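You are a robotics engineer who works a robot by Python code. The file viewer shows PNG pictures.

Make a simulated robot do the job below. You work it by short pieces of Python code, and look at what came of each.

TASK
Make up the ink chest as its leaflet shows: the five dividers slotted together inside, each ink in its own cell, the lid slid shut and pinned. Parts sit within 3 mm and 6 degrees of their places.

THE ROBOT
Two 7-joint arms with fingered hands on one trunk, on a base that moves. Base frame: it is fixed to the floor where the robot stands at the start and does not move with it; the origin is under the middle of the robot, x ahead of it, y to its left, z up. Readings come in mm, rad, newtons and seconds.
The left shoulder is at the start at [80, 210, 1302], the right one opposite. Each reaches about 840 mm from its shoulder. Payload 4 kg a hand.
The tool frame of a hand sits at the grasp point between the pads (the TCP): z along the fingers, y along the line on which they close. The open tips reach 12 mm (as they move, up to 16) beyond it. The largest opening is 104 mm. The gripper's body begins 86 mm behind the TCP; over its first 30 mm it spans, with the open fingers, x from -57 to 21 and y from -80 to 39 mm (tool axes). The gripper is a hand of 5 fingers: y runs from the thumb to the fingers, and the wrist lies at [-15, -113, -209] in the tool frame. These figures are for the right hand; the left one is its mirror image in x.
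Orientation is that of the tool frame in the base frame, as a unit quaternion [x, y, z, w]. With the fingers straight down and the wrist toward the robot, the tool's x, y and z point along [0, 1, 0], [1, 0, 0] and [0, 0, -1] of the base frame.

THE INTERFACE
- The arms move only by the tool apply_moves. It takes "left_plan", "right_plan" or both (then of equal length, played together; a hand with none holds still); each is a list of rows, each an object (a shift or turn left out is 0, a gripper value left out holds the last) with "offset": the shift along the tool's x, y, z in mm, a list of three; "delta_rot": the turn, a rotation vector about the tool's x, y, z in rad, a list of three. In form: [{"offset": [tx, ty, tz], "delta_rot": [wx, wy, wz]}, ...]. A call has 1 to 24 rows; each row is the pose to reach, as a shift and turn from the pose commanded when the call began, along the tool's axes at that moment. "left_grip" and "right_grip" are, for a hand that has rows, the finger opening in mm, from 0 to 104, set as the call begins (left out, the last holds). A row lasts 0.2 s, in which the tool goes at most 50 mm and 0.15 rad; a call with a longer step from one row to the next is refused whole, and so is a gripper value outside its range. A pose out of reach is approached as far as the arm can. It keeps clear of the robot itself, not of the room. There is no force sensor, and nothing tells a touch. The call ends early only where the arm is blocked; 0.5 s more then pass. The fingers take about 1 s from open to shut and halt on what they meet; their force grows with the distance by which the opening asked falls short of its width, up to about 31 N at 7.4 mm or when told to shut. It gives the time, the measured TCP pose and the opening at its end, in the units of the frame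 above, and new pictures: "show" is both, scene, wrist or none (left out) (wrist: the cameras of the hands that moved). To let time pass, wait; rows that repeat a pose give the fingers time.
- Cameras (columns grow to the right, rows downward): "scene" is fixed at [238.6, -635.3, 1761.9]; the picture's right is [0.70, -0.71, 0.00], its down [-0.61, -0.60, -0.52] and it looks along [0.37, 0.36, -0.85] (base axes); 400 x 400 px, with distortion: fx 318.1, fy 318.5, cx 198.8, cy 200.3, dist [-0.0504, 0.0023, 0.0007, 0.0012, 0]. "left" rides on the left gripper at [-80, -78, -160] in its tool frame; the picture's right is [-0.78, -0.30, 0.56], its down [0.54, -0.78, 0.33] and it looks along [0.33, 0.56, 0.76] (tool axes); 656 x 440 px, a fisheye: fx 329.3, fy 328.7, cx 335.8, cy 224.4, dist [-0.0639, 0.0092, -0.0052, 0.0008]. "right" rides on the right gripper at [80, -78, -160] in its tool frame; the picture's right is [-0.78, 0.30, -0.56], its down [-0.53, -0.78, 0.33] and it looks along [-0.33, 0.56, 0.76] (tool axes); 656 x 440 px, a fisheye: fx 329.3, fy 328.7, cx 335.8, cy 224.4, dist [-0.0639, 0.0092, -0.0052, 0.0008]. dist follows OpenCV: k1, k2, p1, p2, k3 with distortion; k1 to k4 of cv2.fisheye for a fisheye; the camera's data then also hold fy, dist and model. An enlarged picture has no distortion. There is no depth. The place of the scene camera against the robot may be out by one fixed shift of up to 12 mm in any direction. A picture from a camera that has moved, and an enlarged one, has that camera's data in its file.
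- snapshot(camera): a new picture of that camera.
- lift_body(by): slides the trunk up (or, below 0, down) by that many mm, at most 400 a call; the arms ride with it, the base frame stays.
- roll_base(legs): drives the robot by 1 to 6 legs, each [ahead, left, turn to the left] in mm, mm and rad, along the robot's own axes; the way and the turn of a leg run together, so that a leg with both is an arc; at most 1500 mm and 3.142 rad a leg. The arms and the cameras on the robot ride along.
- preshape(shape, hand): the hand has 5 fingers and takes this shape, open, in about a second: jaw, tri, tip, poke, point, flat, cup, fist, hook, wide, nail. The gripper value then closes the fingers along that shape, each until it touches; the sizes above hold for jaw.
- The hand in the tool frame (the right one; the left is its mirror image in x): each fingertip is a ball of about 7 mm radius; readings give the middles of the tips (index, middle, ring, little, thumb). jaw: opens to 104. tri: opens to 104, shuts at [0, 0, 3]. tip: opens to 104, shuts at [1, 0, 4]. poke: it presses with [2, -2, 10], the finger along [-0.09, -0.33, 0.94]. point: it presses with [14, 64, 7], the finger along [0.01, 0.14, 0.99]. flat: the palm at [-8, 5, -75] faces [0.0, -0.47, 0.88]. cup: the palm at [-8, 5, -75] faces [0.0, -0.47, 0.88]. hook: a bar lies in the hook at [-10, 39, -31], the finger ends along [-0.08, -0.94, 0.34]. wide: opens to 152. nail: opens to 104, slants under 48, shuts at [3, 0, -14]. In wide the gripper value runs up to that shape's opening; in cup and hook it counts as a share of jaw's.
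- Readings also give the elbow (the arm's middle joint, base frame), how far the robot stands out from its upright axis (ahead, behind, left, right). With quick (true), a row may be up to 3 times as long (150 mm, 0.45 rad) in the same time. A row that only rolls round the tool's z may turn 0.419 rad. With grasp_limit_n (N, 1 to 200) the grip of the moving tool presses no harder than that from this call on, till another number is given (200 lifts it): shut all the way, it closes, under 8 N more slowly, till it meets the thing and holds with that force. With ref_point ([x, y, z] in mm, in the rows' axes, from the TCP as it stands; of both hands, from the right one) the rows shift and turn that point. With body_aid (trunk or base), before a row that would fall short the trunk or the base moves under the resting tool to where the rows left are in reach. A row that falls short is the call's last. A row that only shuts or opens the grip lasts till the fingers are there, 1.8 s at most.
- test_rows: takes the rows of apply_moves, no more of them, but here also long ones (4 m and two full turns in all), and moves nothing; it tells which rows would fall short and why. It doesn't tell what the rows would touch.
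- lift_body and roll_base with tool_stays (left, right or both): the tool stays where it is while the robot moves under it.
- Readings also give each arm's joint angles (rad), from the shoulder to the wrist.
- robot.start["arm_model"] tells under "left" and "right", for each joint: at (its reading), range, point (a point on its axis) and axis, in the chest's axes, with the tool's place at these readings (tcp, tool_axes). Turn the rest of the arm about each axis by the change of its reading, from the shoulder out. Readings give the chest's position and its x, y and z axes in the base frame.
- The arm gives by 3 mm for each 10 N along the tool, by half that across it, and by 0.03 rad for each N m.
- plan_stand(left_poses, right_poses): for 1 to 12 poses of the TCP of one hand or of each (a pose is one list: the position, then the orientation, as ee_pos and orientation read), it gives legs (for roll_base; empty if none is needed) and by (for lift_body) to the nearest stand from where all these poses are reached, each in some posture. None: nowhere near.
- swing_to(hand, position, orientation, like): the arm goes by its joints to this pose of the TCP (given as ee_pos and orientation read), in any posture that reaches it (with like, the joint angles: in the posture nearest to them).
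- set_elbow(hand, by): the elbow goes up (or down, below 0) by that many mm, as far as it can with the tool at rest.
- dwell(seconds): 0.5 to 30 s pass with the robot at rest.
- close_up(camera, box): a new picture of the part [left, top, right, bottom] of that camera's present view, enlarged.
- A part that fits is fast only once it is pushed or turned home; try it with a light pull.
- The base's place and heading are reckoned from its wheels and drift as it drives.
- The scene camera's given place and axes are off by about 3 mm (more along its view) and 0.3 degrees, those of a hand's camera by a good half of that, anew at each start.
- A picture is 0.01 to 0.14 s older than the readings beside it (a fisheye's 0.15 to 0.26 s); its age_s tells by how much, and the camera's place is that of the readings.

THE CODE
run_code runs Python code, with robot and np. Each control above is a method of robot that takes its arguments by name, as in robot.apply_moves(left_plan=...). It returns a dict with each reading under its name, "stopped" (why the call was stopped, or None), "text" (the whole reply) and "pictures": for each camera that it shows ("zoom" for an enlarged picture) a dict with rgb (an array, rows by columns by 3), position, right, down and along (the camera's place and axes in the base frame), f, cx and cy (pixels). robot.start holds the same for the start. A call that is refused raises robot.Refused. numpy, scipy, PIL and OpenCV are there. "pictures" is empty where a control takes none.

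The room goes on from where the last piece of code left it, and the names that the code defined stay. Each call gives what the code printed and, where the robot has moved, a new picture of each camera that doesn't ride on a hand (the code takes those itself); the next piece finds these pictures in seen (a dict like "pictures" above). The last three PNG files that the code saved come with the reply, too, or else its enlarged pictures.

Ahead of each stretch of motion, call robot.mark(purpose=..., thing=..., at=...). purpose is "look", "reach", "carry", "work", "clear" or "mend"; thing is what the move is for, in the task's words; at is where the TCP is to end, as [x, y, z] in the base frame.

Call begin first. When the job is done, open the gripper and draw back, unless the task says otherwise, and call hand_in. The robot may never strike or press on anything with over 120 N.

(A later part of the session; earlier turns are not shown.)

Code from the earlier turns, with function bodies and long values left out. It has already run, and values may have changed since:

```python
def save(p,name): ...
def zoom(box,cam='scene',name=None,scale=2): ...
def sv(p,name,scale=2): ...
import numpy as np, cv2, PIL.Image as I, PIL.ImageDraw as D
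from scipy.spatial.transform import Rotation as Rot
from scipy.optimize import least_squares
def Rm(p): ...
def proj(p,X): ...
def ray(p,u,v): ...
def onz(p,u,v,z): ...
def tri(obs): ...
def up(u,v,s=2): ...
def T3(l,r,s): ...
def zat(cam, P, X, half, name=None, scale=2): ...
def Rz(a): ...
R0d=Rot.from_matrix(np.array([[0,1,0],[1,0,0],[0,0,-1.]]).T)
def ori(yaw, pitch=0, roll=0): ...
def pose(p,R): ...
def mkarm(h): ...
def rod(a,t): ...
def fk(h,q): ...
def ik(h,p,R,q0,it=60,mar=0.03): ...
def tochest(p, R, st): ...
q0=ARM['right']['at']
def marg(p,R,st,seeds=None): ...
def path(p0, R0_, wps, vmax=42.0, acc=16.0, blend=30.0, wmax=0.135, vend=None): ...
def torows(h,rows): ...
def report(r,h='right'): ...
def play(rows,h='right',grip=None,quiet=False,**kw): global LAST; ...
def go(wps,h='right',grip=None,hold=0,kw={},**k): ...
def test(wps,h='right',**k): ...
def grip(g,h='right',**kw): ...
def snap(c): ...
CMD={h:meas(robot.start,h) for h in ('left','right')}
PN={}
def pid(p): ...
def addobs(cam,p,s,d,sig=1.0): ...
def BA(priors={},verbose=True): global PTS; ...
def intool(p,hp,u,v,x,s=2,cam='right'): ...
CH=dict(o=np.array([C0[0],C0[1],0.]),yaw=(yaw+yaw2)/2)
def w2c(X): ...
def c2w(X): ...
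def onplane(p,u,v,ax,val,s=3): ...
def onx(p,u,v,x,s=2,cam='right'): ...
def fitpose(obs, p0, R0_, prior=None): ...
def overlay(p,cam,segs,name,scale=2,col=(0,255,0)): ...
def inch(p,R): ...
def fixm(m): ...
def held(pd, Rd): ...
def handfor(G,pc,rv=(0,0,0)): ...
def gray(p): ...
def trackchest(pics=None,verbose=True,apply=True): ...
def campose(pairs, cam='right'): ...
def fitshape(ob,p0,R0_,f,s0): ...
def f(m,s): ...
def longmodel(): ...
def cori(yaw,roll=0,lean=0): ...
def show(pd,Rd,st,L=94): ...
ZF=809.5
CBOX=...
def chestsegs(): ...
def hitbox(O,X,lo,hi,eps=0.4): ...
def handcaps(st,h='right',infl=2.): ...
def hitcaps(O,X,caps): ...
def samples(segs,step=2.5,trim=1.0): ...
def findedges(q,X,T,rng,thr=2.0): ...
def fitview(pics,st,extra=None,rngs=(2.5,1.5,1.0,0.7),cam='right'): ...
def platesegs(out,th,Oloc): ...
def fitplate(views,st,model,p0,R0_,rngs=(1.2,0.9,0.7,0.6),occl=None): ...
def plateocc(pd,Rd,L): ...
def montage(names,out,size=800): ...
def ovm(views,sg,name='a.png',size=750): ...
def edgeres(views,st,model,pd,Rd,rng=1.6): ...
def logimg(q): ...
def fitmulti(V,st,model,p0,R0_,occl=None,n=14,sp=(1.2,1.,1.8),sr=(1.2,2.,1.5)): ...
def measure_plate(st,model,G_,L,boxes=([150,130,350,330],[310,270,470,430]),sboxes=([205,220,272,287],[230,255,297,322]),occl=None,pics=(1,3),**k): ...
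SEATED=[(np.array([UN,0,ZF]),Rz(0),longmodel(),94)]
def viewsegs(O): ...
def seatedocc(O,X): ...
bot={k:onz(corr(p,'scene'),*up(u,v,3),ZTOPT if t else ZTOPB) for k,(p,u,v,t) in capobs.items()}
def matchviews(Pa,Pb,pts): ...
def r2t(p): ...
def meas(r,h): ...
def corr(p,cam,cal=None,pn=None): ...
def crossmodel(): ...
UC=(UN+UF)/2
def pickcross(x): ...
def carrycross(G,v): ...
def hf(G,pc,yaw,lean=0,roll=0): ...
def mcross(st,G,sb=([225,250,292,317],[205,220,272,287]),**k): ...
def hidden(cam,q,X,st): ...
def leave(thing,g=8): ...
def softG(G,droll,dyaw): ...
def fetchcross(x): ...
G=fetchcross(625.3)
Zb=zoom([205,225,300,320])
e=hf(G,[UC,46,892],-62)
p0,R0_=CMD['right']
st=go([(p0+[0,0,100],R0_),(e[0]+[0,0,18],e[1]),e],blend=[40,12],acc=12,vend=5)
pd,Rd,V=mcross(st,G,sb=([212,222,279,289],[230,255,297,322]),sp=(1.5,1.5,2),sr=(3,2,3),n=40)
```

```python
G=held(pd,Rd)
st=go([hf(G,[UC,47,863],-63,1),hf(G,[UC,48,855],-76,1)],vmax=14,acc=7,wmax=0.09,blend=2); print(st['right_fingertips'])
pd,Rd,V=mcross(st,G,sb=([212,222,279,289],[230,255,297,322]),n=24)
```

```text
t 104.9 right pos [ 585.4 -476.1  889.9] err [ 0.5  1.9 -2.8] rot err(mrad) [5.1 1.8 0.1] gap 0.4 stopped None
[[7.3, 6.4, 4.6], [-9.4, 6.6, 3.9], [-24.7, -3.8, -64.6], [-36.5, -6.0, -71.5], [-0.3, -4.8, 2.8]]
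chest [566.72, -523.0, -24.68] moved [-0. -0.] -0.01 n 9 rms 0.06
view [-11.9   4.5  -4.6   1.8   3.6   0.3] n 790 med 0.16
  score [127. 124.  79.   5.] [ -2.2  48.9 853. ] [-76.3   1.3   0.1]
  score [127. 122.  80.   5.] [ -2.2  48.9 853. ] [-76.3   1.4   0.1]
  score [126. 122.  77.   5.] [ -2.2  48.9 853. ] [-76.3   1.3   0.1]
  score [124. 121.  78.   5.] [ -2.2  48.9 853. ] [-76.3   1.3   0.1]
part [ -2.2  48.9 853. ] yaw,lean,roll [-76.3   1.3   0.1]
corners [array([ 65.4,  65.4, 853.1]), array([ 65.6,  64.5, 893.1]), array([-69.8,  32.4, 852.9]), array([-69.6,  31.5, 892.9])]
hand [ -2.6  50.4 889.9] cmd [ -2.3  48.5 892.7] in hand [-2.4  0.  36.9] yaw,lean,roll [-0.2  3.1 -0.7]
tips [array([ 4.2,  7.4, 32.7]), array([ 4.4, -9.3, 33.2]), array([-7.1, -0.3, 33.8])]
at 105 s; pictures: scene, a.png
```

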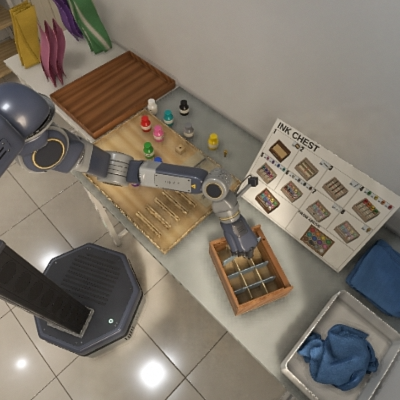

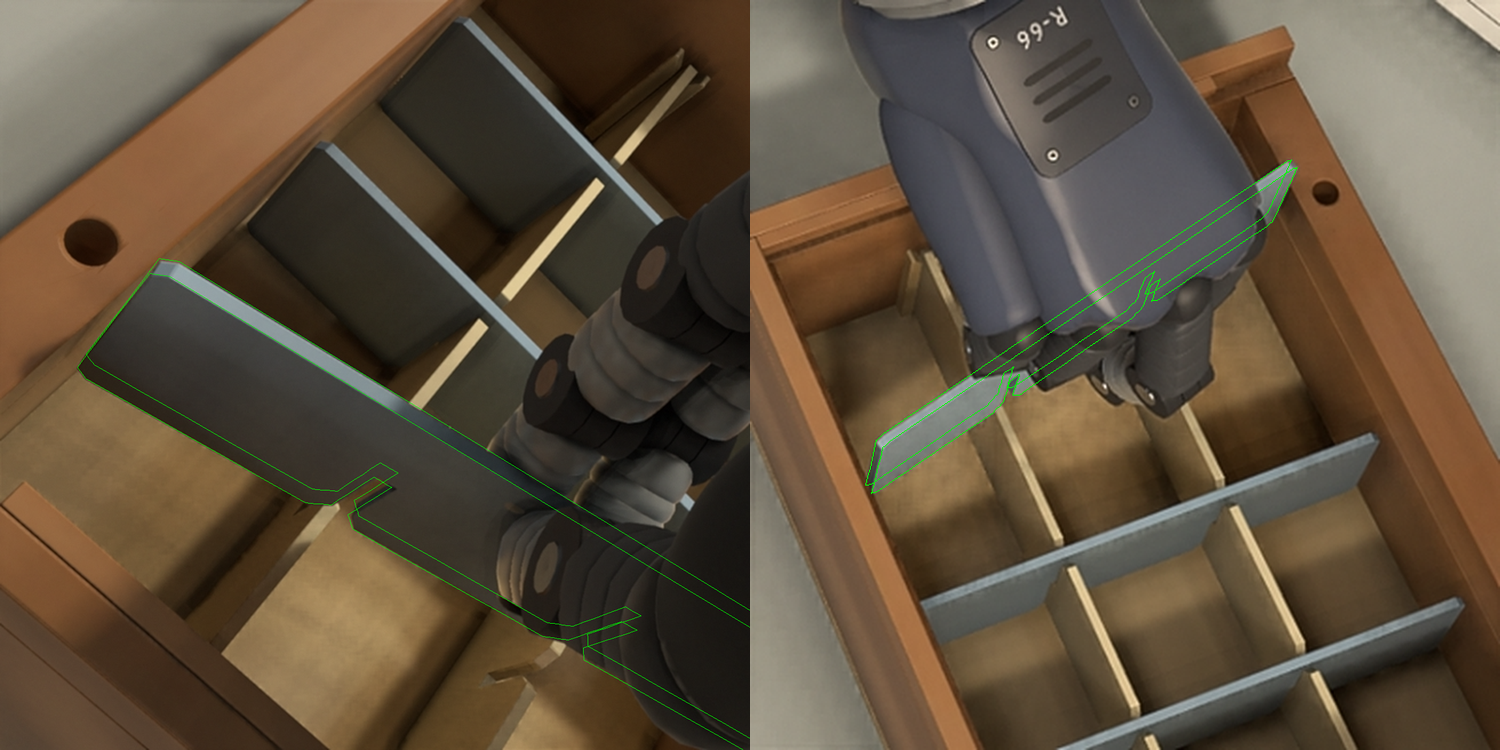

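```python
G=held(pd,Rd)
st=go([hf(G,[UC,48,853.5],-90,0.8)],vmax=10,acc=6,wmax=0.08)
pd,Rd,V=mcross(st,G,sb=([212,222,279,289],[230,255,297,322]),n=24)
```

```text
t 106.2 right pos [ 585.3 -477.5  892.6] err [ 1.2  0.7 -0.6] rot err(mrad) [ 0.   4.5 -1.4] gap 0.4 stopped None
chest [566.72, -522.99, -24.68] moved [-0.  0.] 0.0 n 8 rms 0.06
view [-18.3   8.1   6.1   2.6   3.3   0.3] n 787 med 0.12
  score [114. 115.  86.   4.] [ -2.7  47.5 855.2] [-89.5   0.8  -1.1]
  score [114. 115.  85.   4.] [ -2.6  47.5 855.2] [-89.5   0.8  -1.1]
  score [115. 116.  80.   4.] [ -2.6  47.5 855.2] [-89.5   0.8  -1.1]
  score [109. 110.  85.   4.] [ -2.6  47.5 855.2] [-89.5   0.8  -1.1]
part [ -2.7  47.5 855.2] yaw,lean,roll [-89.5   0.8  -1.1]
corners [array([ 66.9,  48.2, 853.8]), array([ 67.7,  47.6, 893.8]), array([-72.2,  46.9, 856.5]), array([-71.5,  46.3, 896.5])]
hand [ -2.1  49.1 892.6] cmd [ -2.9  48.  893.2] in hand [-2.1 -0.2 37.4] yaw,lean,roll [ 0.4  3.5 -1.7]
tips [array([ 4.6,  7.2, 33.4]), array([ 4.7, -9.5, 33.6]), array([-6.7, -0.3, 34.3])]
at 106 s; pictures: scene, a.png
```

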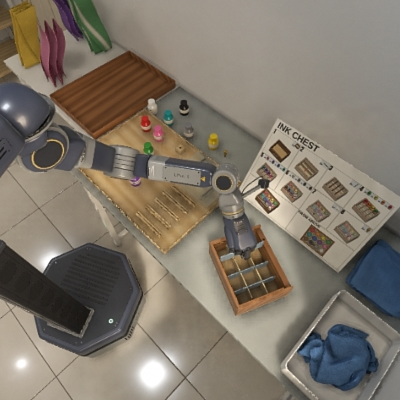

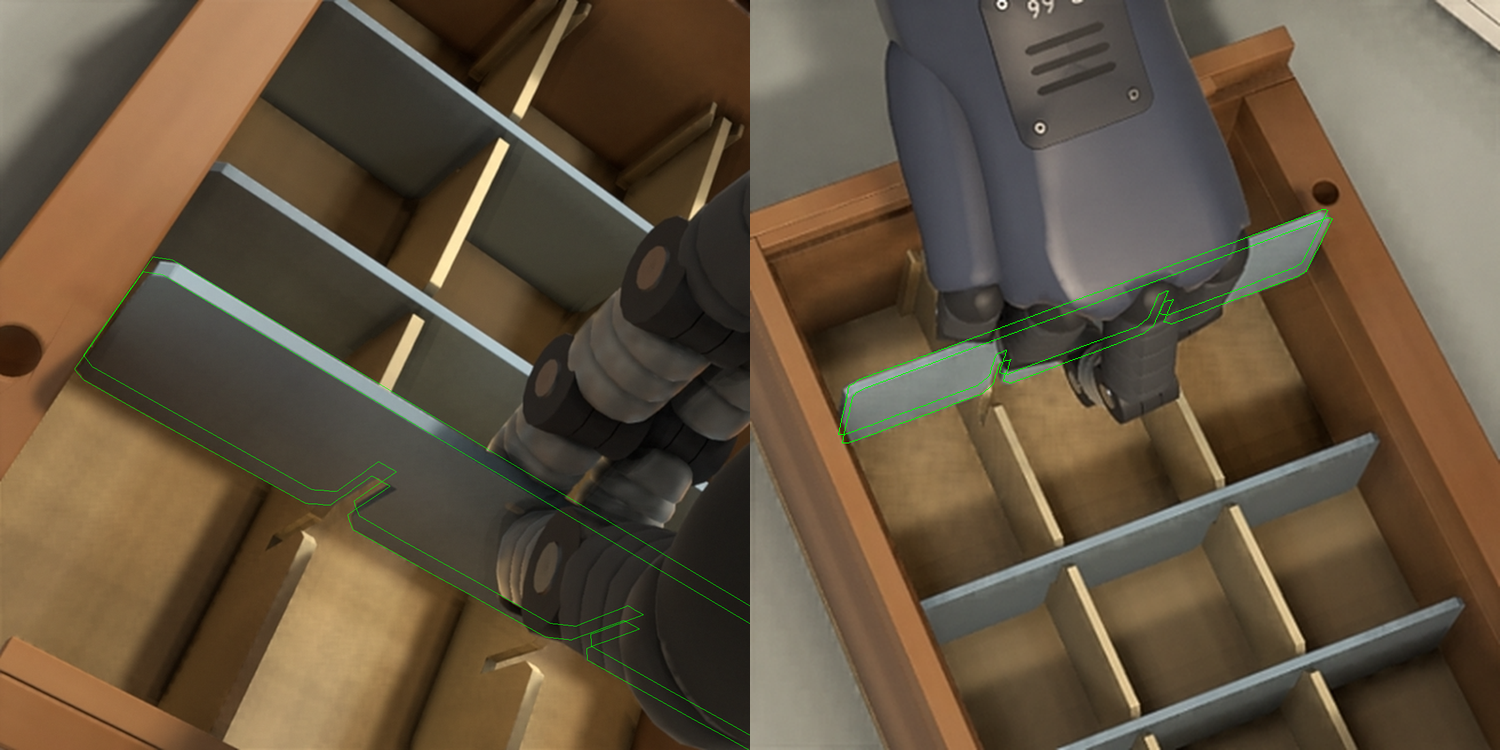

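```python
G=held(pd,Rd)
st=go([hf(G,[UC,48,852],-90,0.5,-0.6),hf(G,[UC,48,808.5],-90,0.5,-0.6)],vmax=6,acc=3,wmax=0.03,blend=0.5)
pd,Rd,V=mcross(st,G,sb=([212,222,279,289],[230,255,297,322]),n=8)
```

```text
t 108.4 right pos [ 585.  -477.   844.7] err [ 1.   0.4 -1.8] rot err(mrad) [4.9 3.3 1.6] gap 0.4 stopped None
chest [566.62, -522.95, -24.64] moved [-0.1 -0. ] 0.04 n 10 rms 0.10
view [-10.8   1.4  -3.    2.1   1.5  -1.6] n 486 med 0.08
  score [85. 80. 47.  0.] [ -3.2  47.2 809.8] [-89.    0.1  -0.4]
  score [83. 77. 45.  0.] [ -3.2  47.2 809.8] [-89.    0.1  -0.4]
  score [81. 77. 34.  1.] [ -4.3  46.6 808.4] [-89.9   0.4  -2.2]
  score [76. 76. 17.  1.] [ -1.2  47.  809.5] [-90.5   0.1  -3.5]
part [ -3.2  47.2 809.8] yaw,lean,roll [-89.    0.1  -0.4]
corners [array([ 66.4,  48.4, 809.3]), array([ 66.7,  48.4, 849.3]), array([-72.8,  45.9, 810.3]), array([-72.5,  45.9, 850.3])]
hand [ -2.4  49.4 844.7] cmd [ -3.2  48.6 846.5] in hand [-2.3  0.5 34.9] yaw,lean,roll [ 1.3  2.8 -1.4]
tips [array([ 3.9,  9.4, 31.7]), array([ 4.4, -8. , 32.3]), array([-8.1,  0.6, 32.3])]
at 108 s; pictures: scene, a.png
```

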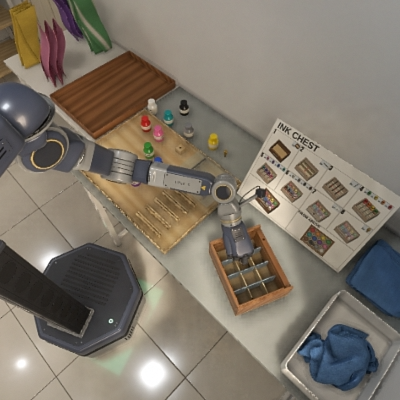

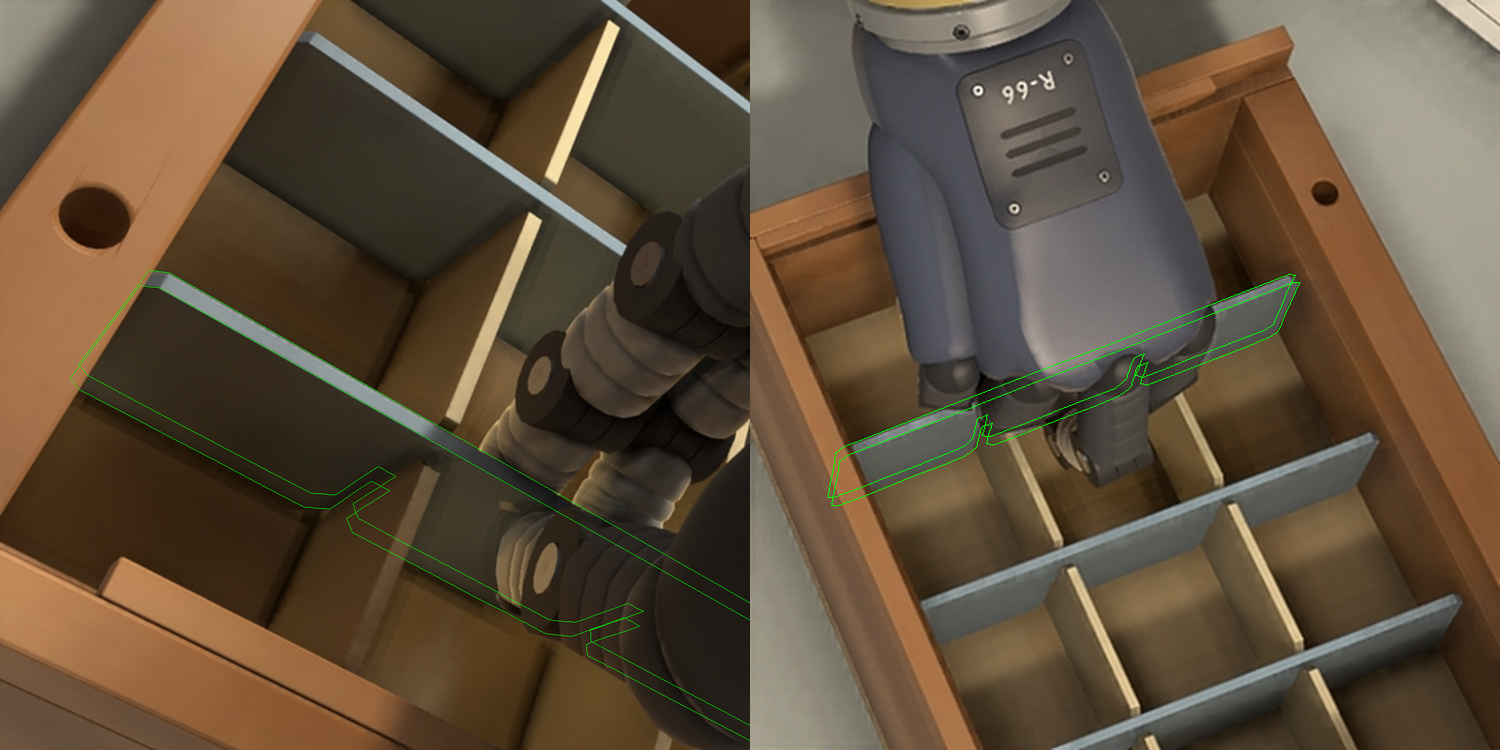

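```python
HB=60.; 
def handsph(yt):
    C=[]
    for x in (8,-8):
        t=np.array([x,yt,3.7]); d=np.array([x,yt+11,-7]); p=np.array([x*1.06,yt*.85+22.5,-30]); C+=[(t,d,7,8.3),(d,p,8.3,9),(p,np.array([x,30,-72]),9,10)]
    t=np.array([0,-yt-1,3]); ip=np.array([0,-yt*.95-11,-19]); mc=np.array([0,-yt*.75-22,-48]); C+=[(t,ip,8,9.5),(ip,mc,9.5,12)]
    for x in (-25,-42): C+=[(np.array([x,17,-42]),np.array([x,-6,-52]),9,9)]
    return np.array([np.r_[a+(b-a)*s,r0+(r1-r0)*s] for a,b,r0,r1 in C for s in np.linspace(0,1,8)])
def sdbox(X,lo,hi):
    d=np.maximum(np.array(lo)-X,X-np.array(hi)); return np.linalg.norm(np.maximum(d,0),axis=1)+np.minimum(d.max(1),0)
def sdcyl(X,c,r,z0,z1):
    d=np.c_[np.linalg.norm(X[:,:2]-c,axis=1)-r,np.maximum(z0-X[:,2],X[:,2]-z1)]; return np.linalg.norm(np.maximum(d,0),axis=1)+np.minimum(d.max(1),0)
CELL={}
for u,names in zip((-50.6,-2.8,45.0),(('green','yellow','orange','red'),('pink','purple','blue','teal'),('white','grey','black','brown'))):
    for v,n_ in zip((71.9,24,-24,-71.9),names): CELL[n_]=np.array([u,v])
ORDER=list(CELL)
HS=handsph(22.5)
def clear(name,yaw,lean,roll,dz,off=(0,0),depth=5):
    R=Rz(yaw)*Rot.from_euler('x',roll,degrees=True)*Rot.from_euler('y',lean,degrees=True)*R0d
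    dep=depth+21*abs(np.sin(np.radians(lean)))+8*abs(np.sin(np.radians(roll)))*(lean<=0)
    X=R.apply(HS[:,:3]-[0,1,3.4])+np.r_[CELL[name]+off,ZF+HB-dep+dz]
    d=[sdbox(X,lo,hi)-HS[:,3] for lo,hi in CBOX]
    for n_ in ORDER[:ORDER.index(name)]: d+=[sdcyl(X,CELL[n_],14.7,ZF,ZF+HB)-HS[:,3],sdcyl(X,CELL[n_],21,ZF,ZF+38)-HS[:,3]]
    return np.min(d)
for n_ in ORDER:
    out=[]
    for yaw in range(-135,61,15):
        best=None
        for lean,roll in [(0,0),(8,0),(14,0),(-8,0)]:
            for dz in range(0,30,2):
                if clear(n_,yaw,lean,roll,dz)>=0.8: break
            if lean==0: z0=dz
            if best is None or dz<best[0]-1: best=(dz,lean)
        out.append('%d:%d/%d(%d)'%(yaw,z0,best[0],best[1]))
    print(n_,' '.join(out))
```

```text
green -135:28/28(0) -120:28/28(0) -105:28/28(0) -90:28/28(0) -75:28/28(0) -60:28/28(0) -45:28/28(0) -30:28/28(0) -15:28/28(0) 0:28/28(0) 15:28/28(0) 30:28/28(0) 45:28/28(0) 60:28/28(0)
yellow -135:28/28(0) -120:24/24(0) -105:8/8(0) -90:8/2(14) -75:4/0(8) -60:6/0(14) -45:24/20(14) -30:28/28(0) -15:28/28(0) 0:28/28(0) 15:28/28(0) 30:28/28(0) 45:24/20(14) 60:6/6(0)
orange -135:28/28(0) -120:24/24(0) -105:8/8(0) -90:8/2(14) -75:4/0(8) -60:6/0(14) -45:24/20(14) -30:28/28(0) -15:28/28(0) 0:28/28(0) 15:28/28(0) 30:28/28(0) 45:24/20(14) 60:6/6(0)
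red -135:28/28(0) -120:28/28(0) -105:28/28(0) -90:28/28(0) -75:28/28(0) -60:28/28(0) -45:28/28(0) -30:28/28(0) -15:28/28(0) 0:28/28(0) 15:28/28(0) 30:28/28(0) 45:28/28(0) 60:28/28(0)
pink -135:28/28(0) -120:28/28(0) -105:28/28(0) -90:28/28(0) -75:28/28(0) -60:28/28(0) -45:28/28(0) -30:18/8(14) -15:4/0(8) 0:8/2(14) 15:20/20(0) 30:28/28(0) 45:28/28(0) 60:28/28(0)
purple -135:0/0(0) -120:0/0(0) -105:4/0(8) -90:8/2(14) -75:4/0(8) -60:0/0(0) -45:0/0(0) -30:0/0(0) -15:4/0(8) 0:8/2(14) 15:4/0(8) 30:0/0(0) 45:0/0(0) 60:6/4(-8)
blue -135:0/0(0) -120:0/0(0) -105:4/0(8) -90:8/2(14) -75:4/0(8) -60:0/0(0) -45:0/0(0) -30:0/0(0) -15:4/0(8) 0:8/2(14) 15:4/0(8) 30:0/0(0) 45:0/0(0) 60:6/4(-8)
teal -135:28/28(0) -120:28/28(0) -105:28/28(0) -90:28/28(0) -75:28/28(0) -60:28/28(0) -45:28/28(0) -30:28/28(0) -15:20/20(0) 0:8/2(14) 15:4/0(8) 30:18/8(14) 45:28/28(0) 60:28/28(0)
white -135:28/26(14) -120:28/28(0) -105:28/28(0) -90:28/28(0) -75:28/28(0) -60:28/28(0) -45:28/28(0) -30:18/18(0) -15:18/18(0) 0:18/18(0) 15:18/18(0) 30:28/28(0) 45:28/28(0) 60:28/28(0)
grey -135:18/16(8) -120:6/0(14) -105:4/0(8) -90:8/2(14) -75:8/8(0) -60:16/16(0) -45:18/18(0) -30:18/18(0) -15:18/18(0) 0:18/18(0) 15:18/18(0) 30:18/18(0) 45:18/18(0) 60:16/16(0)
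black -135:18/16(8) -120:6/0(14) -105:4/0(8) -90:8/2(14) -75:8/8(0) -60:16/16(0) -45:18/18(0) -30:18/18(0) -15:18/18(0) 0:18/18(0) 15:18/18(0) 30:18/18(0) 45:18/18(0) 60:16/16(0)
brown -135:28/28(0) -120:28/28(0) -105:28/28(0) -90:28/28(0) -75:28/28(0) -60:28/28(0) -45:28/28(0) -30:28/28(0) -15:18/18(0) 0:18/18(0) 15:18/18(0) 30:18/18(0) 45:28/28(0) 60:28/28(0)
at 108 s; pictures: none, as the robot has not moved
```

```python
HS=handsph(21.8)
for n_,sg_ in (('green',(1,-1)),('red',(1,1)),('white',(-1,-1)),('brown',(-1,1))):
    off=np.array(sg_)*1.3; out=[]
    for lean in (0,8,15,22):
        best=[]
        for yaw in range(-150,76,5):
            for roll in (0,-8,8):
                for dz in range(0,32,1):
                    if clear(n_,yaw,lean,roll,dz,off,depth=4)>=0.2: break
                best.append((dz+0.01*abs(roll),yaw,roll))
        best.sort(); out.append((lean,best[:3]))
    print(n_,out)
```

```text
green [(0, [(21.0, -40, 0), (22.08, -40, 8), (23.0, -35, 0)]), (8, [(19.0, -40, 0), (19.08, -40, 8), (20.08, -35, -8)]), (15, [(14.0, -40, 0), (14.08, -35, -8), (17.08, -40, 8)]), (22, [(11.08, -45, 8), (12.0, -40, 0), (12.08, -35, -8)])]
red [(0, [(21.0, 40, 0), (22.08, 40, -8), (23.0, 35, 0)]), (8, [(19.0, 40, 0), (19.08, 40, -8), (20.08, 35, 8)]), (15, [(14.0, 40, 0), (14.08, 35, 8), (17.08, 40, -8)]), (22, [(11.08, 45, -8), (12.0, 40, 0), (12.08, 35, 8)])]
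white [(0, [(15.0, -145, 0), (15.0, -140, 0), (16.0, -150, 0)]), (8, [(14.0, -140, 0), (14.08, -140, -8), (15.0, -145, 0)]), (15, [(12.08, -135, -8), (13.0, -140, 0), (14.08, -140, -8)]), (22, [(11.08, -135, -8), (16.08, -140, -8), (16.08, -140, 8)])]
brown [(0, [(16.0, -25, 0), (16.0, -20, 0), (16.0, -15, 0)]), (8, [(20.08, 40, -8), (21.0, 0, 0), (21.08, -20, 8)]), (15, [(25.0, 50, 0), (25.08, 40, -8), (25.08, 45, -8)]), (22, [(27.0, 70, 0), (27.0, 75, 0), (27.08, 65, -8)])]
at 108 s; pictures: none, as the robot has not moved
```

```python
HS=handsph(21.8)
PLAN={'green':(-40,(1,-1)),'yellow':(-68,(1,0)),'orange':(-68,(1,0)),'red':(40,(1,1)),'pink':(-17,(0,-1)),'purple':(-45,(0,0)),'blue':(-45,(0,0)),'teal':(17,(0,1)),'white':(-15,(0,-1)),'grey':(-110,(-1,0)),'black':(-110,(-1,0)),'brown':(-20,(0,1))}
STB=(140.4,35.3,26.55,1301.9)
qn=np.array(st['right_joint angles'])
for n_ in ORDER:
    yaw,sg_=PLAN[n_]
    for dz in range(0,32):
        if clear(n_,yaw,0,0,dz,np.array(sg_)*1.0,depth=4.5)>=0.2: break
    pm=[marg(c2w(np.r_[CELL[n_],z]),ori(CH['yaw']+yaw),STB,[qn,q0])[0] for z in (868,960)]
    ms=[(y_,round(float(min(marg(bot[n_]+[0,0,z],ori(y_),STB,[qn,q0])[0] for z in (0,90))),2)) for y_ in range(-80,61,20)]
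    print(n_,'world yaw',round(CH['yaw']+yaw),'dz',dz,'place margin',np.round(pm,2).tolist(),ms)
```

```text
green world yaw -65 dz 22 place margin [0.87, 0.64] [(-80, 0.51), (-60, 0.6), (-40, 0.6), (-20, 0.56), (0, 0.59), (20, 0.6), (40, 0.52), (60, 0.38)]
yellow world yaw -93 dz 0 place margin [0.91, 0.76] [(-80, 0.21), (-60, 0.62), (-40, 0.84), (-20, 0.93), (0, 0.84), (20, 0.73), (40, 0.61), (60, 0.43)]
orange world yaw -93 dz 0 place margin [0.98, 0.8] [(-80, 0.4), (-60, 0.05), (-40, 0.07), (-20, 0.11), (0, 0.36), (20, 0.3), (40, 0.3), (60, 0.35)]
red world yaw 15 dz 22 place margin [0.32, 0.13] [(-80, -0.07), (-60, 0.49), (-40, 0.66), (-20, 0.76), (0, 0.81), (20, 0.8), (40, 0.71), (60, 0.59)]
pink world yaw -42 dz 0 place margin [0.87, 0.59] [(-80, 0.43), (-60, 0.59), (-40, 0.71), (-20, 0.77), (0, 0.77), (20, 0.72), (40, 0.6), (60, 0.48)]
purple world yaw -70 dz 0 place margin [1.01, 0.76] [(-80, 0.41), (-60, 0.11), (-40, 0.06), (-20, 0.32), (0, 0.26), (20, 0.24), (40, 0.29), (60, 0.38)]
blue world yaw -70 dz 0 place margin [1.03, 0.79] [(-80, 0.58), (-60, 0.52), (-40, 0.48), (-20, 0.45), (0, 0.49), (20, 0.51), (40, 0.45), (60, 0.36)]
teal world yaw -8 dz 0 place margin [0.48, 0.37] [(-80, -0.53), (-60, -0.12), (-40, 0.44), (-20, 0.72), (0, 0.86), (20, 0.89), (40, 0.79), (60, 0.64)]
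white world yaw -40 dz 17 place margin [0.92, 0.66] [(-80, -1.12), (-60, -0.73), (-40, -0.32), (-20, 0.15), (0, 0.49), (20, 0.59), (40, 0.56), (60, 0.36)]
grey world yaw -135 dz 0 place margin [0.71, 0.62] [(-80, -0.03), (-60, 0.54), (-40, 0.81), (-20, 0.9), (0, 0.88), (20, 0.77), (40, 0.65), (60, 0.54)]
black world yaw -135 dz 0 place margin [0.61, 0.64] [(-80, -1.27), (-60, -0.87), (-40, -0.48), (-20, -0.15), (0, 0.14), (20, 0.19), (40, -0.07), (60, -0.36)]
brown world yaw -45 dz 17 place margin [0.73, 0.75] [(-80, 0.34), (-60, 0.38), (-40, 0.26), (-20, 0.21), (0, 0.28), (20, 0.42), (40, 0.55), (60, 0.57)]
at 108 s; pictures: none, as the robot has not moved
```

```python
leave('third cross divider'); SEATED.append((np.array([UC,48,ZF]),Rz(-90),crossmodel(),69.6))
PY={'green':-40,'yellow':-45,'orange':0,'red':10,'pink':-30,'purple':-12,'blue':-50,'teal':-5,'white':15,'grey':-45,'black':12,'brown':15}
p0,R0_=CMD['right']; b=bot['green']; Rk=ori(PY['green'])
robot.mark(purpose='reach',thing='green ink',at=(b+[0,0,-2]).tolist())
rows=path(p0,R0_,[(p0+[0,0,90],R0_),([b[0],b[1],940],Rk),([b[0],b[1],886],Rk)],blend=[25,35],acc=14)
i=next(i for i,(p_,R_) in enumerate(rows) if p_[2]>915)
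play(rows[:i+1],quiet=True); st=play(rows[i+1:],grip=42); print(st['right_fingertips'],st['right_joint angles'],st['right_elbow'])
trackchest(); Zb=zoom([205,225,300,320]); overlay(Zb,'scene',[c2w(p_+R_.apply(m)) for p_,R_,M_,L_ in SEATED for m in M_],'b.png',2)
Zg=zoom([250,200,390,360],'right',name='a.png')
```

```text
t 115.5 right pos [663.2  44.2 886.4] err [ 0.5 -0.2  0.4] rot err(mrad) [ 0.   0.  -1.7] gap 41.3 stopped None
[[9.0, 28.2, 4.7], [-8.8, 28.2, 4.5], [-25.2, -7.0, -55.8], [-36.8, -7.5, -62.5], [-0.2, -28.6, 3.6]] [-0.895, 0.335, 0.831, 1.562, -0.846, -1.524, 1.148] [307.2, -34.2, 1015.2]
chest [566.58, -522.96, -24.63] moved [-0. -0.] 0.02 n 12 rms 0.11
at 116 s; pictures: scene, b.png, a.png
```

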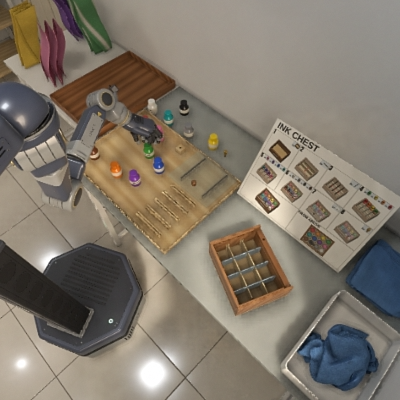

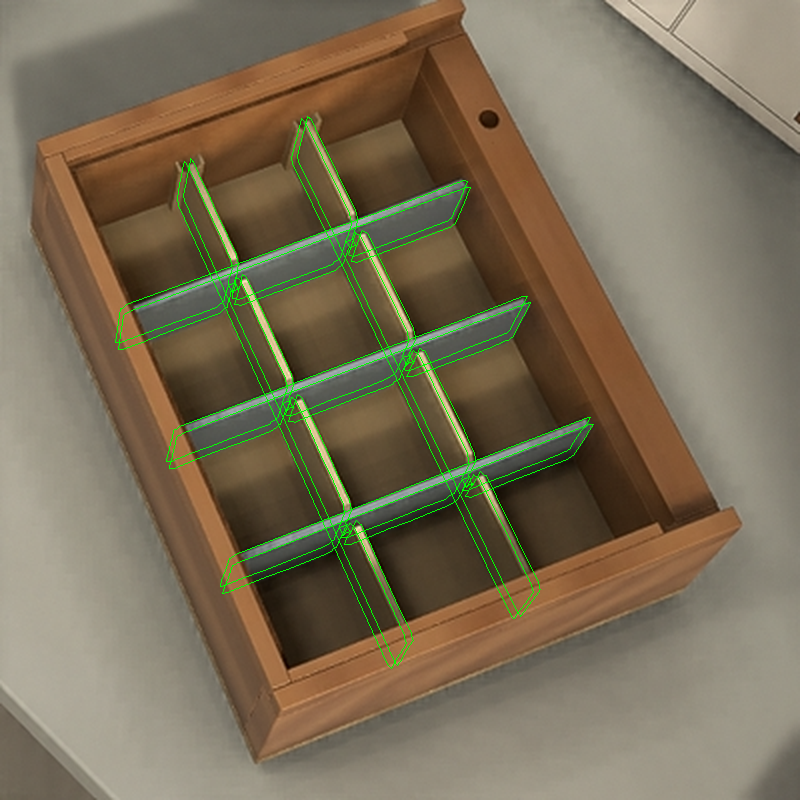

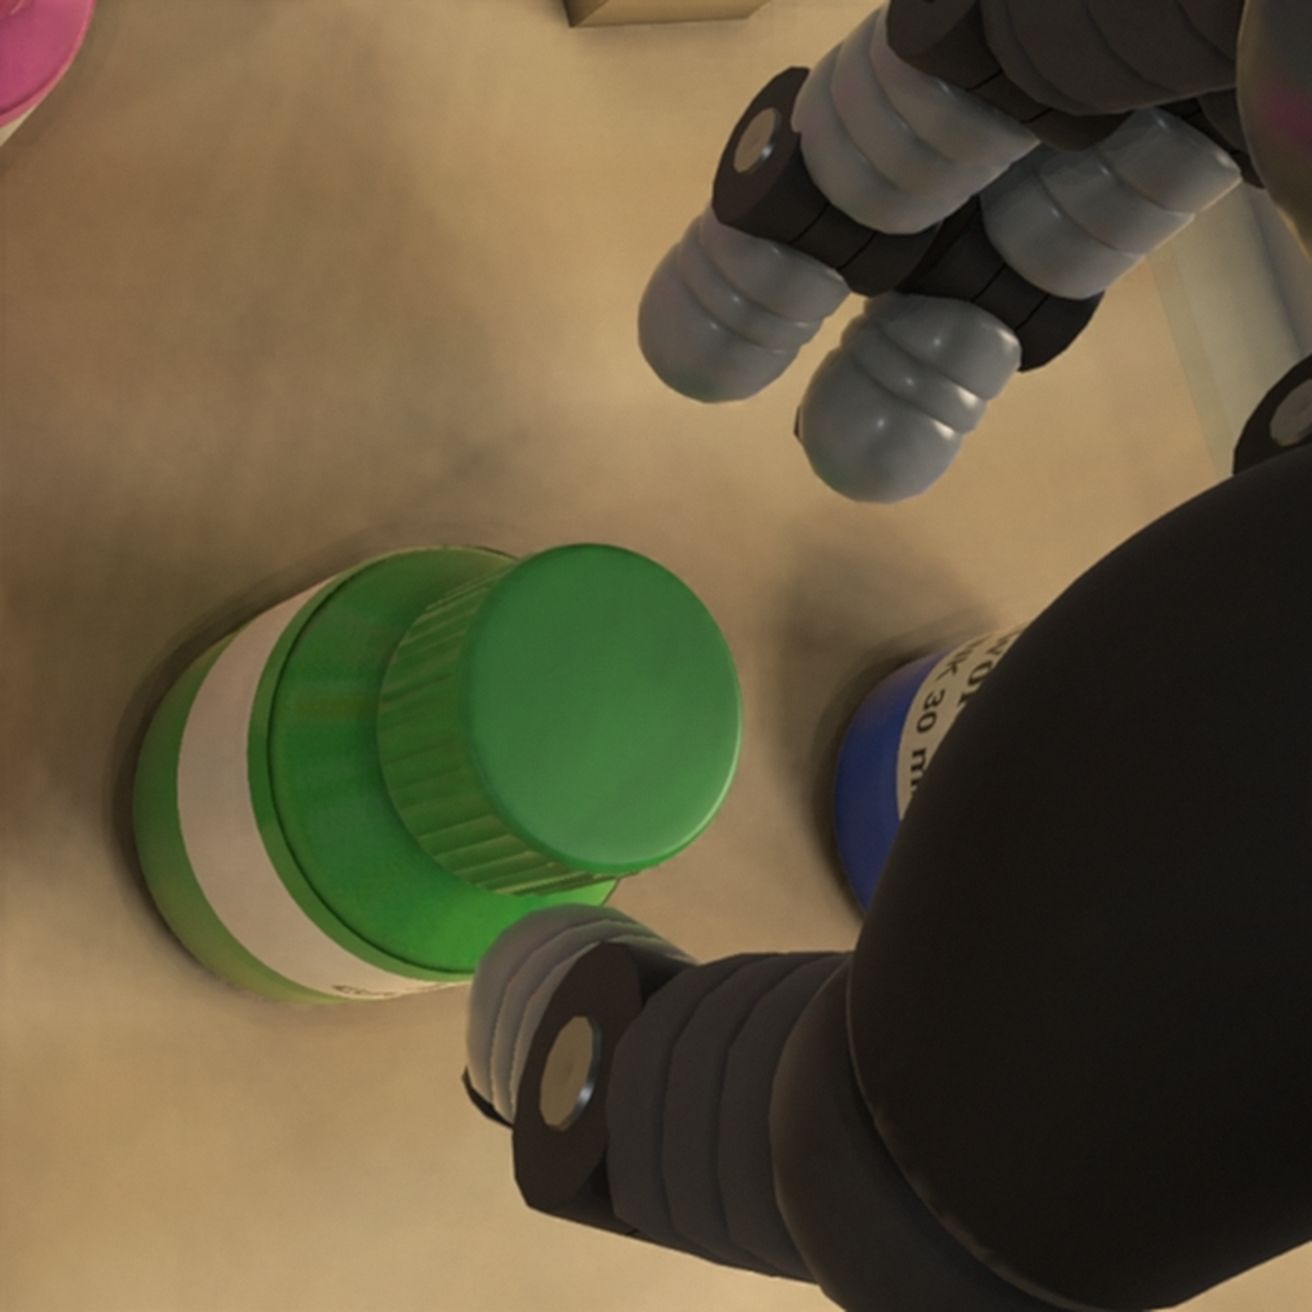

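```python
q=corr(Zg,'right')
def circfit(pts,z):
    P=np.array([onz(q,*up(*p),z)[:2] for p in pts]); A=np.c_[2*P,np.ones(len(P))]; s=np.linalg.lstsq(A,(P**2).sum(1),rcond=None)[0]; return s[:2],np.sqrt(s[2]+s[0]**2+s[1]**2)
top=[(462,715),(490,805),(560,858),(640,868),(715,812),(741,720),(705,615),(630,553),(560,548),(490,605)]
for z in (863,866.3,869): print(z,circfit(top,z))
c,r_=circfit(top,866.3)
for nm,pts in [('labtop',[(248,760),(280,885),(360,963),(265,665),(335,577),(440,982)]),('labbot',[(178,790),(205,895),(290,980),(195,705),(240,632)]),('bot',[(133,800),(160,900),(240,983),(165,690)]),('capbot',[(380,725),(405,820),(470,882),(400,645),(530,893)]),('shoulder',[(271,750),(300,865),(380,950),(290,655),(360,570),(450,973)])]:
    s_=least_squares(lambda x:[np.linalg.norm(onz(q,*up(*p),x[0])[:2]-c)-x[1] for p in pts],[835,20]); print(nm,s_.x-[806.3,0],s_.fun)
print(b, st['right_ee_pos'], meas(st,'right')[0])
```

```text
863 (array([664.1,  41.1]), np.float64(13.832190911358097))
866.3 (array([663.9,  43.2]), np.float64(13.585176609237307))
869 (array([663.8,  44.8]), np.float64(13.383073998417895))
labtop [30.8 20.1] [-0.2  0.1  0.2 -0.1  0.1 -0.1]
labbot [14.8 20.2] [ 0.   0.1  0.  -0.2  0. ]
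bot [ 3.6 20.2] [ 0.3 -0.2 -0.4  0.3]
capbot [45.1 13.8] [-0.  -0.   0.   0.1 -0.1]
shoulder [35.4 19.6] [-0.   0.   0.1 -0.  -0.  -0. ]
[662.7  44.4 866.3] [663.2, 41.4, 886.4] [663.2  44.2 886.4]
at 116 s; pictures: none, as the robot has not moved
```

```python
HB=60.8
BC=[(13.6,60.5,0),(13.8,46,1),(20.15,31.6,1),(20.15,15.6,1)]
def botmodel():
    a=np.linspace(0,2*np.pi,37); return [np.c_[r*np.cos(a),r*np.sin(a),h+0*a] for r,h,f_ in BC+[(20.15,1,1)]]
def fitbottle(views,st,p0,R0_,prior=(3,3,1.2,3,3),rngs=(3,2,1.4,1,.7),occ=True):
    a=np.linspace(0,2*np.pi,72,endpoint=False); N=np.c_[np.cos(a),np.sin(a),0*a]; Tt=np.c_[-np.sin(a),np.cos(a),0*a]; VV=[]
    for cam,p in views:
        q=corr(p,cam); O=R0_.inv().apply(q['position']-p0); P=[];T=[]
        for r,h,f_ in BC:
            X=N*r+[0,0,h]; d=O-X; d/=np.linalg.norm(d,axis=1)[:,None]; m=((d*N).sum(1)>0.04) if f_ else np.ones(len(a),bool)
            P.append(X[m]);T.append(Tt[m])
        P=np.concatenate(P);T=np.concatenate(T); X=p0+R0_.apply(P); vis=~hidden(cam,q,X,st)
        if occ:
            for lo,hi in CBOX: vis&=~hitbox(w2c(q['position']),w2c(X),lo,hi,-1)
            for c_ in PLACED.values(): vis&=~hitcaps(q['position'],X,[(c2w(np.r_[c_,855]),c2w(np.r_[c_,860]),16),(c2w(np.r_[c_,825]),c2w(np.r_[c_,835]),22)])
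        if vis.sum(): VV.append((q,P[vis],T[vis]))
    ps=lambda x:(p0+x[:3]+(R0_.apply([0,0,55])-(Rot.from_rotvec([x[3]/57,x[4]/57,0])*R0_).apply([0,0,55])),Rot.from_rotvec([x[3]/57,x[4]/57,0])*R0_)
    best=None; rs=np.random.RandomState(1)
    for i in range(10):
        x=rs.randn(5)*[1.5,1.5,0.7,1.5,1.5]*(i>0)
        for rng in rngs:
            p_,R_=ps(x); E=[findedges(q,p_+R_.apply(P),R_.apply(T),rng) for q,P,T in VV]
            def res(x,det=False):
                p_,R_=ps(x); r=[(((proj(q,p_+R_.apply(P))-uv)*n).sum(1)/sc*(1 if det else w))[ok] for (q,P,T),(ok,uv,n,sc,w) in zip(VV,E)]
                return r if det else np.r_[np.concatenate(r)/0.25,x/prior]
            x=least_squares(res,x,loss='cauchy',f_scale=1.5).x
        sc_=sum(float((np.exp(-0.5*(r/0.3)**2)*w[ok]).sum()) for r,(ok,uv,n,sc,w) in zip(res(x,True),E))
        if best is None or sc_>best[0]: best=(sc_,x)
    print('bottle fit',best[1],'score %.0f of %d'%(best[0],sum(len(v[1]) for v in VV))); return ps(best[1])
PLACED={}
def pickbottle(n_,st):
    b=bot[n_]; Rk=ori(PY[n_]); Zg=zoom([250,200,390,360],'right')
    pb,Rb=fitbottle([('right',Zg)],st,b-[0,0,HB],Rz(0),prior=(3,3,0.3,.1,.1),occ=False); top=pb+[0,0,HB]
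    e=meas(st,'right')[0]-CMD['right'][0]
    t=np.r_[(0.6*top+0.4*b)[:2]-0.5*e[:2],b[2]-1.3]-Rk.apply([0,0.8,0])
    go([(t,Rk)],vmax=14,acc=9,kw=dict(quiet=True))
    r=play([CMD['right']],'right',0,grasp_limit_n=12); print(r['right_fingertips'])
    return (Rk.inv().apply(np.r_[(0.6*top+0.4*b)[:2]-0.5*e[:2],b[2]-HB]-t),Rk.inv())
def handforbot(B,n_,z,off=(0,0),dyaw=0):
    # B: bottle base point and attitude in the (commanded) tool frame
    R=cori(PLAN[n_][0]+dyaw); ax=(R*B[1]).apply([0,0,1]); rv=np.cross(ax,[0,0,1]); R=Rot.from_rotvec(rv)*R
    return c2w(np.r_[CELL[n_]+np.array(off),z])-R.apply(B[0]),R
def carrybottle(n_,B):
    p0,R0_=CMD['right']; sg_=np.array(PLAN[n_][1],float)
    if n_ in ('white','brown'): sg_[0]=-1
    robot.mark(purpose='carry',thing=n_+' ink',at=handforbot(B,n_,ZF)[0].tolist())
    e=handforbot(B,n_,857,sg_*5.5)
    w=[([p0[0],p0[1],968],R0_),([e[0][0],e[0][1],968],e[1]),e]
    t=test(w,blend=[35,14]).split('\n')[0]
    if 'every row' not in t: print(t); raise RuntimeError('reach')
    return go(w,blend=[35,14],acc=12,vend=4)
def measbottle(n_,st,B):
    p,R=CMD['right']; pb=p+R.apply(B[0]); Rb=R*B[1]
    ZR=[zoom([235,195,405,365],'right'),zoom([110,90,450,430],'right')]; ZS=[zoom([205,220,272,287]),zoom([230,255,297,322])]; trackchest(ZS)
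    PN[pid(ZR[0])]=np.array([-3,-2,1,0,1,0.5]); ex=lambda O,X: hitcaps(O,X,[(pb+[0,0,12],pb+[0,0,45],24)]+[(c2w(np.r_[c_,825]),c2w(np.r_[c_,857]),22) for c_ in PLACED.values()])
    fitview(ZR,st,ex,rngs=(3,2,1.5,1,.7))
    pb,Rb=fitbottle([('right',ZR[0])],st,pb,Rb)
    print('bottle base rel. cell',w2c(pb)-np.r_[CELL[n_],0],'tilt',Rz(-CH['yaw']).apply(Rb.apply([0,0,1]))[:2]*57.3,'in hand',meas(st,'right')[1].inv().apply(pb-meas(st,'right')[0]))
    sg=[pb+Rb.apply(m) for m in botmodel()]+[(c2w(s),(0,255,255)) for s in viewsegs(ZR[0]['position'])]
    ovm([('right',ZR[0]),('right',ZR[1])],sg,'a.png',650)
    return (R.inv().apply(pb-p),R.inv()*Rb)
B=pickbottle('green',st); print(B[0])
st=carrybottle('green',B); print(st['right_fingertips'],st['right_elbow'])
B=measbottle('green',st,B)
```

```text
bottle fit [ 1.6 -1.   0.4  0.1  0.4] score 115 of 151
t 117.9 right pos [663.4  44.7 865.6] err [0.8 0.3 0.6] rot err(mrad) [ 0.   0.  -1.7] gap 22.5 stopped None
[[9.0, 17.7, 4.2], [-7.8, 18.1, 4.0], [-24.5, -7.0, -58.4], [-36.0, -7.5, -63.4], [0.9, -17.8, 3.1]]
[-0.   0.8 59.5]
t 122.4 right pos [ 552.6 -442.4  914.8] err [-0.3  0.7 -1.7] rot err(mrad) [-0.9  3.9  2.9] gap 20.9 stopped None
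[[9.4, 15.7, 3.1], [-8.8, 16.8, 4.1], [-25.1, -5.7, -65.1], [-36.7, -5.0, -71.2], [-0.8, -17.6, 3.4]] [398.3, -80.9, 1016.4]
chest [566.55, -522.97, -24.61] moved [-0. -0.] 0.01 n 12 rms 0.11
view [-0.9 -7.8 -1.1 -2.   0.2  0.4] n 794 med 0.23
bottle fit [ 0.5 -1.7 -3.   1.3  1.6] score 76 of 106
bottle base rel. cell [  4.8  -6.3 854. ] tilt [ 2.  -0.5] in hand [-0.9  1.6 60.8]
at 122 s; pictures: scene, a.png
```

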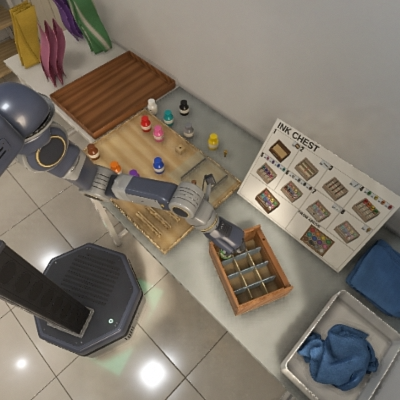

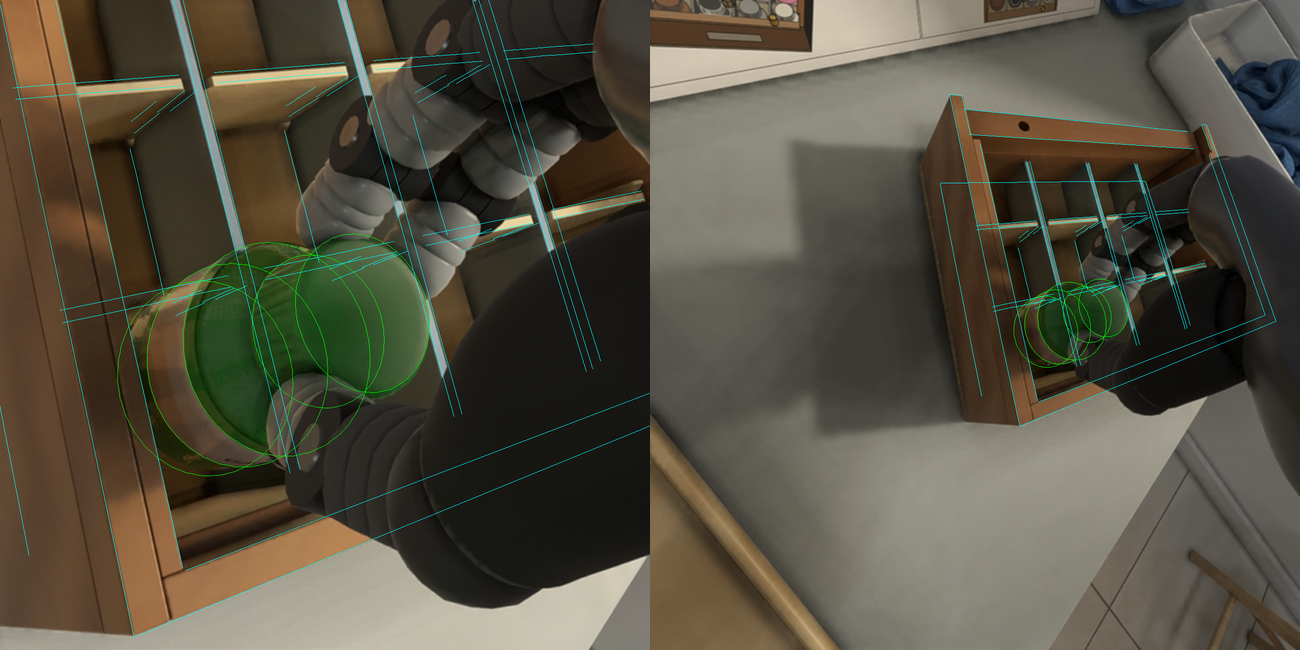

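```python
import inspect
for dz in (45,35,28,22,18,14,10):
    print(dz,[round(clear('green',-40,0,0,dz,np.array([1,-1])*o),1) for o in (0,1,1.5,2,2.5)])
p=snap('right'); sv(p,'r.png',1) if False else None
I.fromarray(p['rgb']).save('r.png')
z=zoom([190,200,310,330],'scene','s.png',1)
print(handforbot(B,'green',855)[0],CMD['right'][0], st['right_opening'] if 'right_opening' in st else st.keys())
```

```text
45 [np.float64(17.8), np.float64(18.1), np.float64(18.3), np.float64(18.5), np.float64(18.6)]
35 [np.float64(8.5), np.float64(8.9), np.float64(9.2), np.float64(9.4), np.float64(9.7)]
28 [np.float64(2.6), np.float64(3.3), np.float64(3.7), np.float64(4.1), np.float64(4.4)]
22 [np.float64(-0.6), np.float64(0.4), np.float64(0.9), np.float64(1.4), np.float64(1.9)]
18 [np.float64(-1.8), np.float64(-0.8), np.float64(-0.3), np.float64(0.2), np.float64(0.6)]
14 [np.float64(-2.9), np.float64(-2.1), np.float64(-1.6), np.float64(-1.2), np.float64(-0.7)]
10 [np.float64(-4.3), np.float64(-3.4), np.float64(-3.0), np.float64(-2.5), np.float64(-2.1)]
[ 549.4 -434.   917.5] [ 552.9 -443.1  916.5] dict_keys(['stopped', 'text', 'time', 'left_ee_pos', 'left_orientation', 'left_finger_gap', 'left_shape', 'left_fingertips', 'left_joint angles', 'left_elbow', 'right_ee_pos', 'right_orientation', 'right_finger_gap', 'right_shape', 'right_fingertips', 'right_joint angles', 'right_elbow', "right joints allow a turn about the tool's z of", 'trunk travel left (down, up)', 'robot x, y, heading', 'stands out', 'chest position', 'chest axes', 'pictures'])
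at 122 s; pictures: r.png, s.png
```

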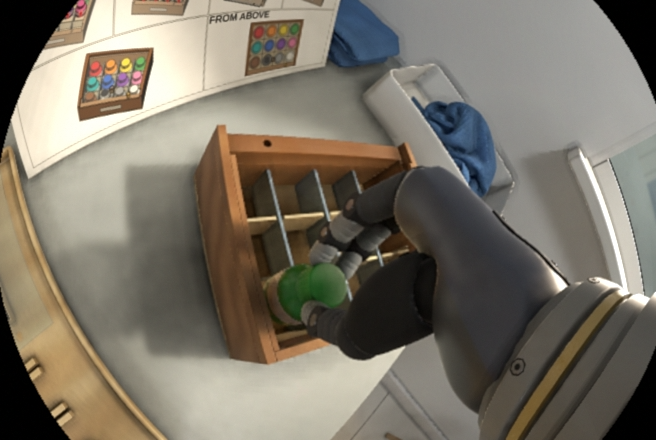

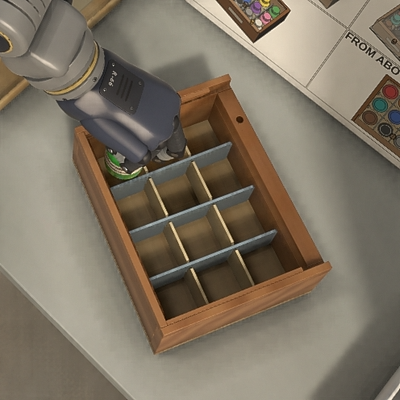

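```python
n_='green'; sg_=np.array(PLAN[n_][1],float)
w=[handforbot(B,n_,853.5,sg_*0.3),handforbot(B,n_,845,sg_*0.3),handforbot(B,n_,ZF+21,sg_*1.3)]
st=go(w,vmax=7,acc=5,blend=[1.5,3],vend=3)
print(meas(st,'right')[0]-CMD['right'][0],st['right_finger_gap'],st['right_fingertips'])
z=zoom([190,200,310,330],'scene','s.png',2)
z=zoom([235,195,405,365],'right','r.png',2)
```

```text
t 124.1 right pos [ 549.5 -433.9  892. ] err [-0.5  1.8 -1. ] rot err(mrad) [2.5 5.8 2.7] gap 20.9 stopped None
[-0.5  1.8 -1. ] 20.9 [[9.4, 15.7, 3.1], [-8.8, 16.8, 4.1], [-25.1, -5.7, -65.1], [-36.7, -5.0, -71.2], [-0.8, -17.6, 3.4]]
at 124 s; pictures: scene, s.png, r.png
```

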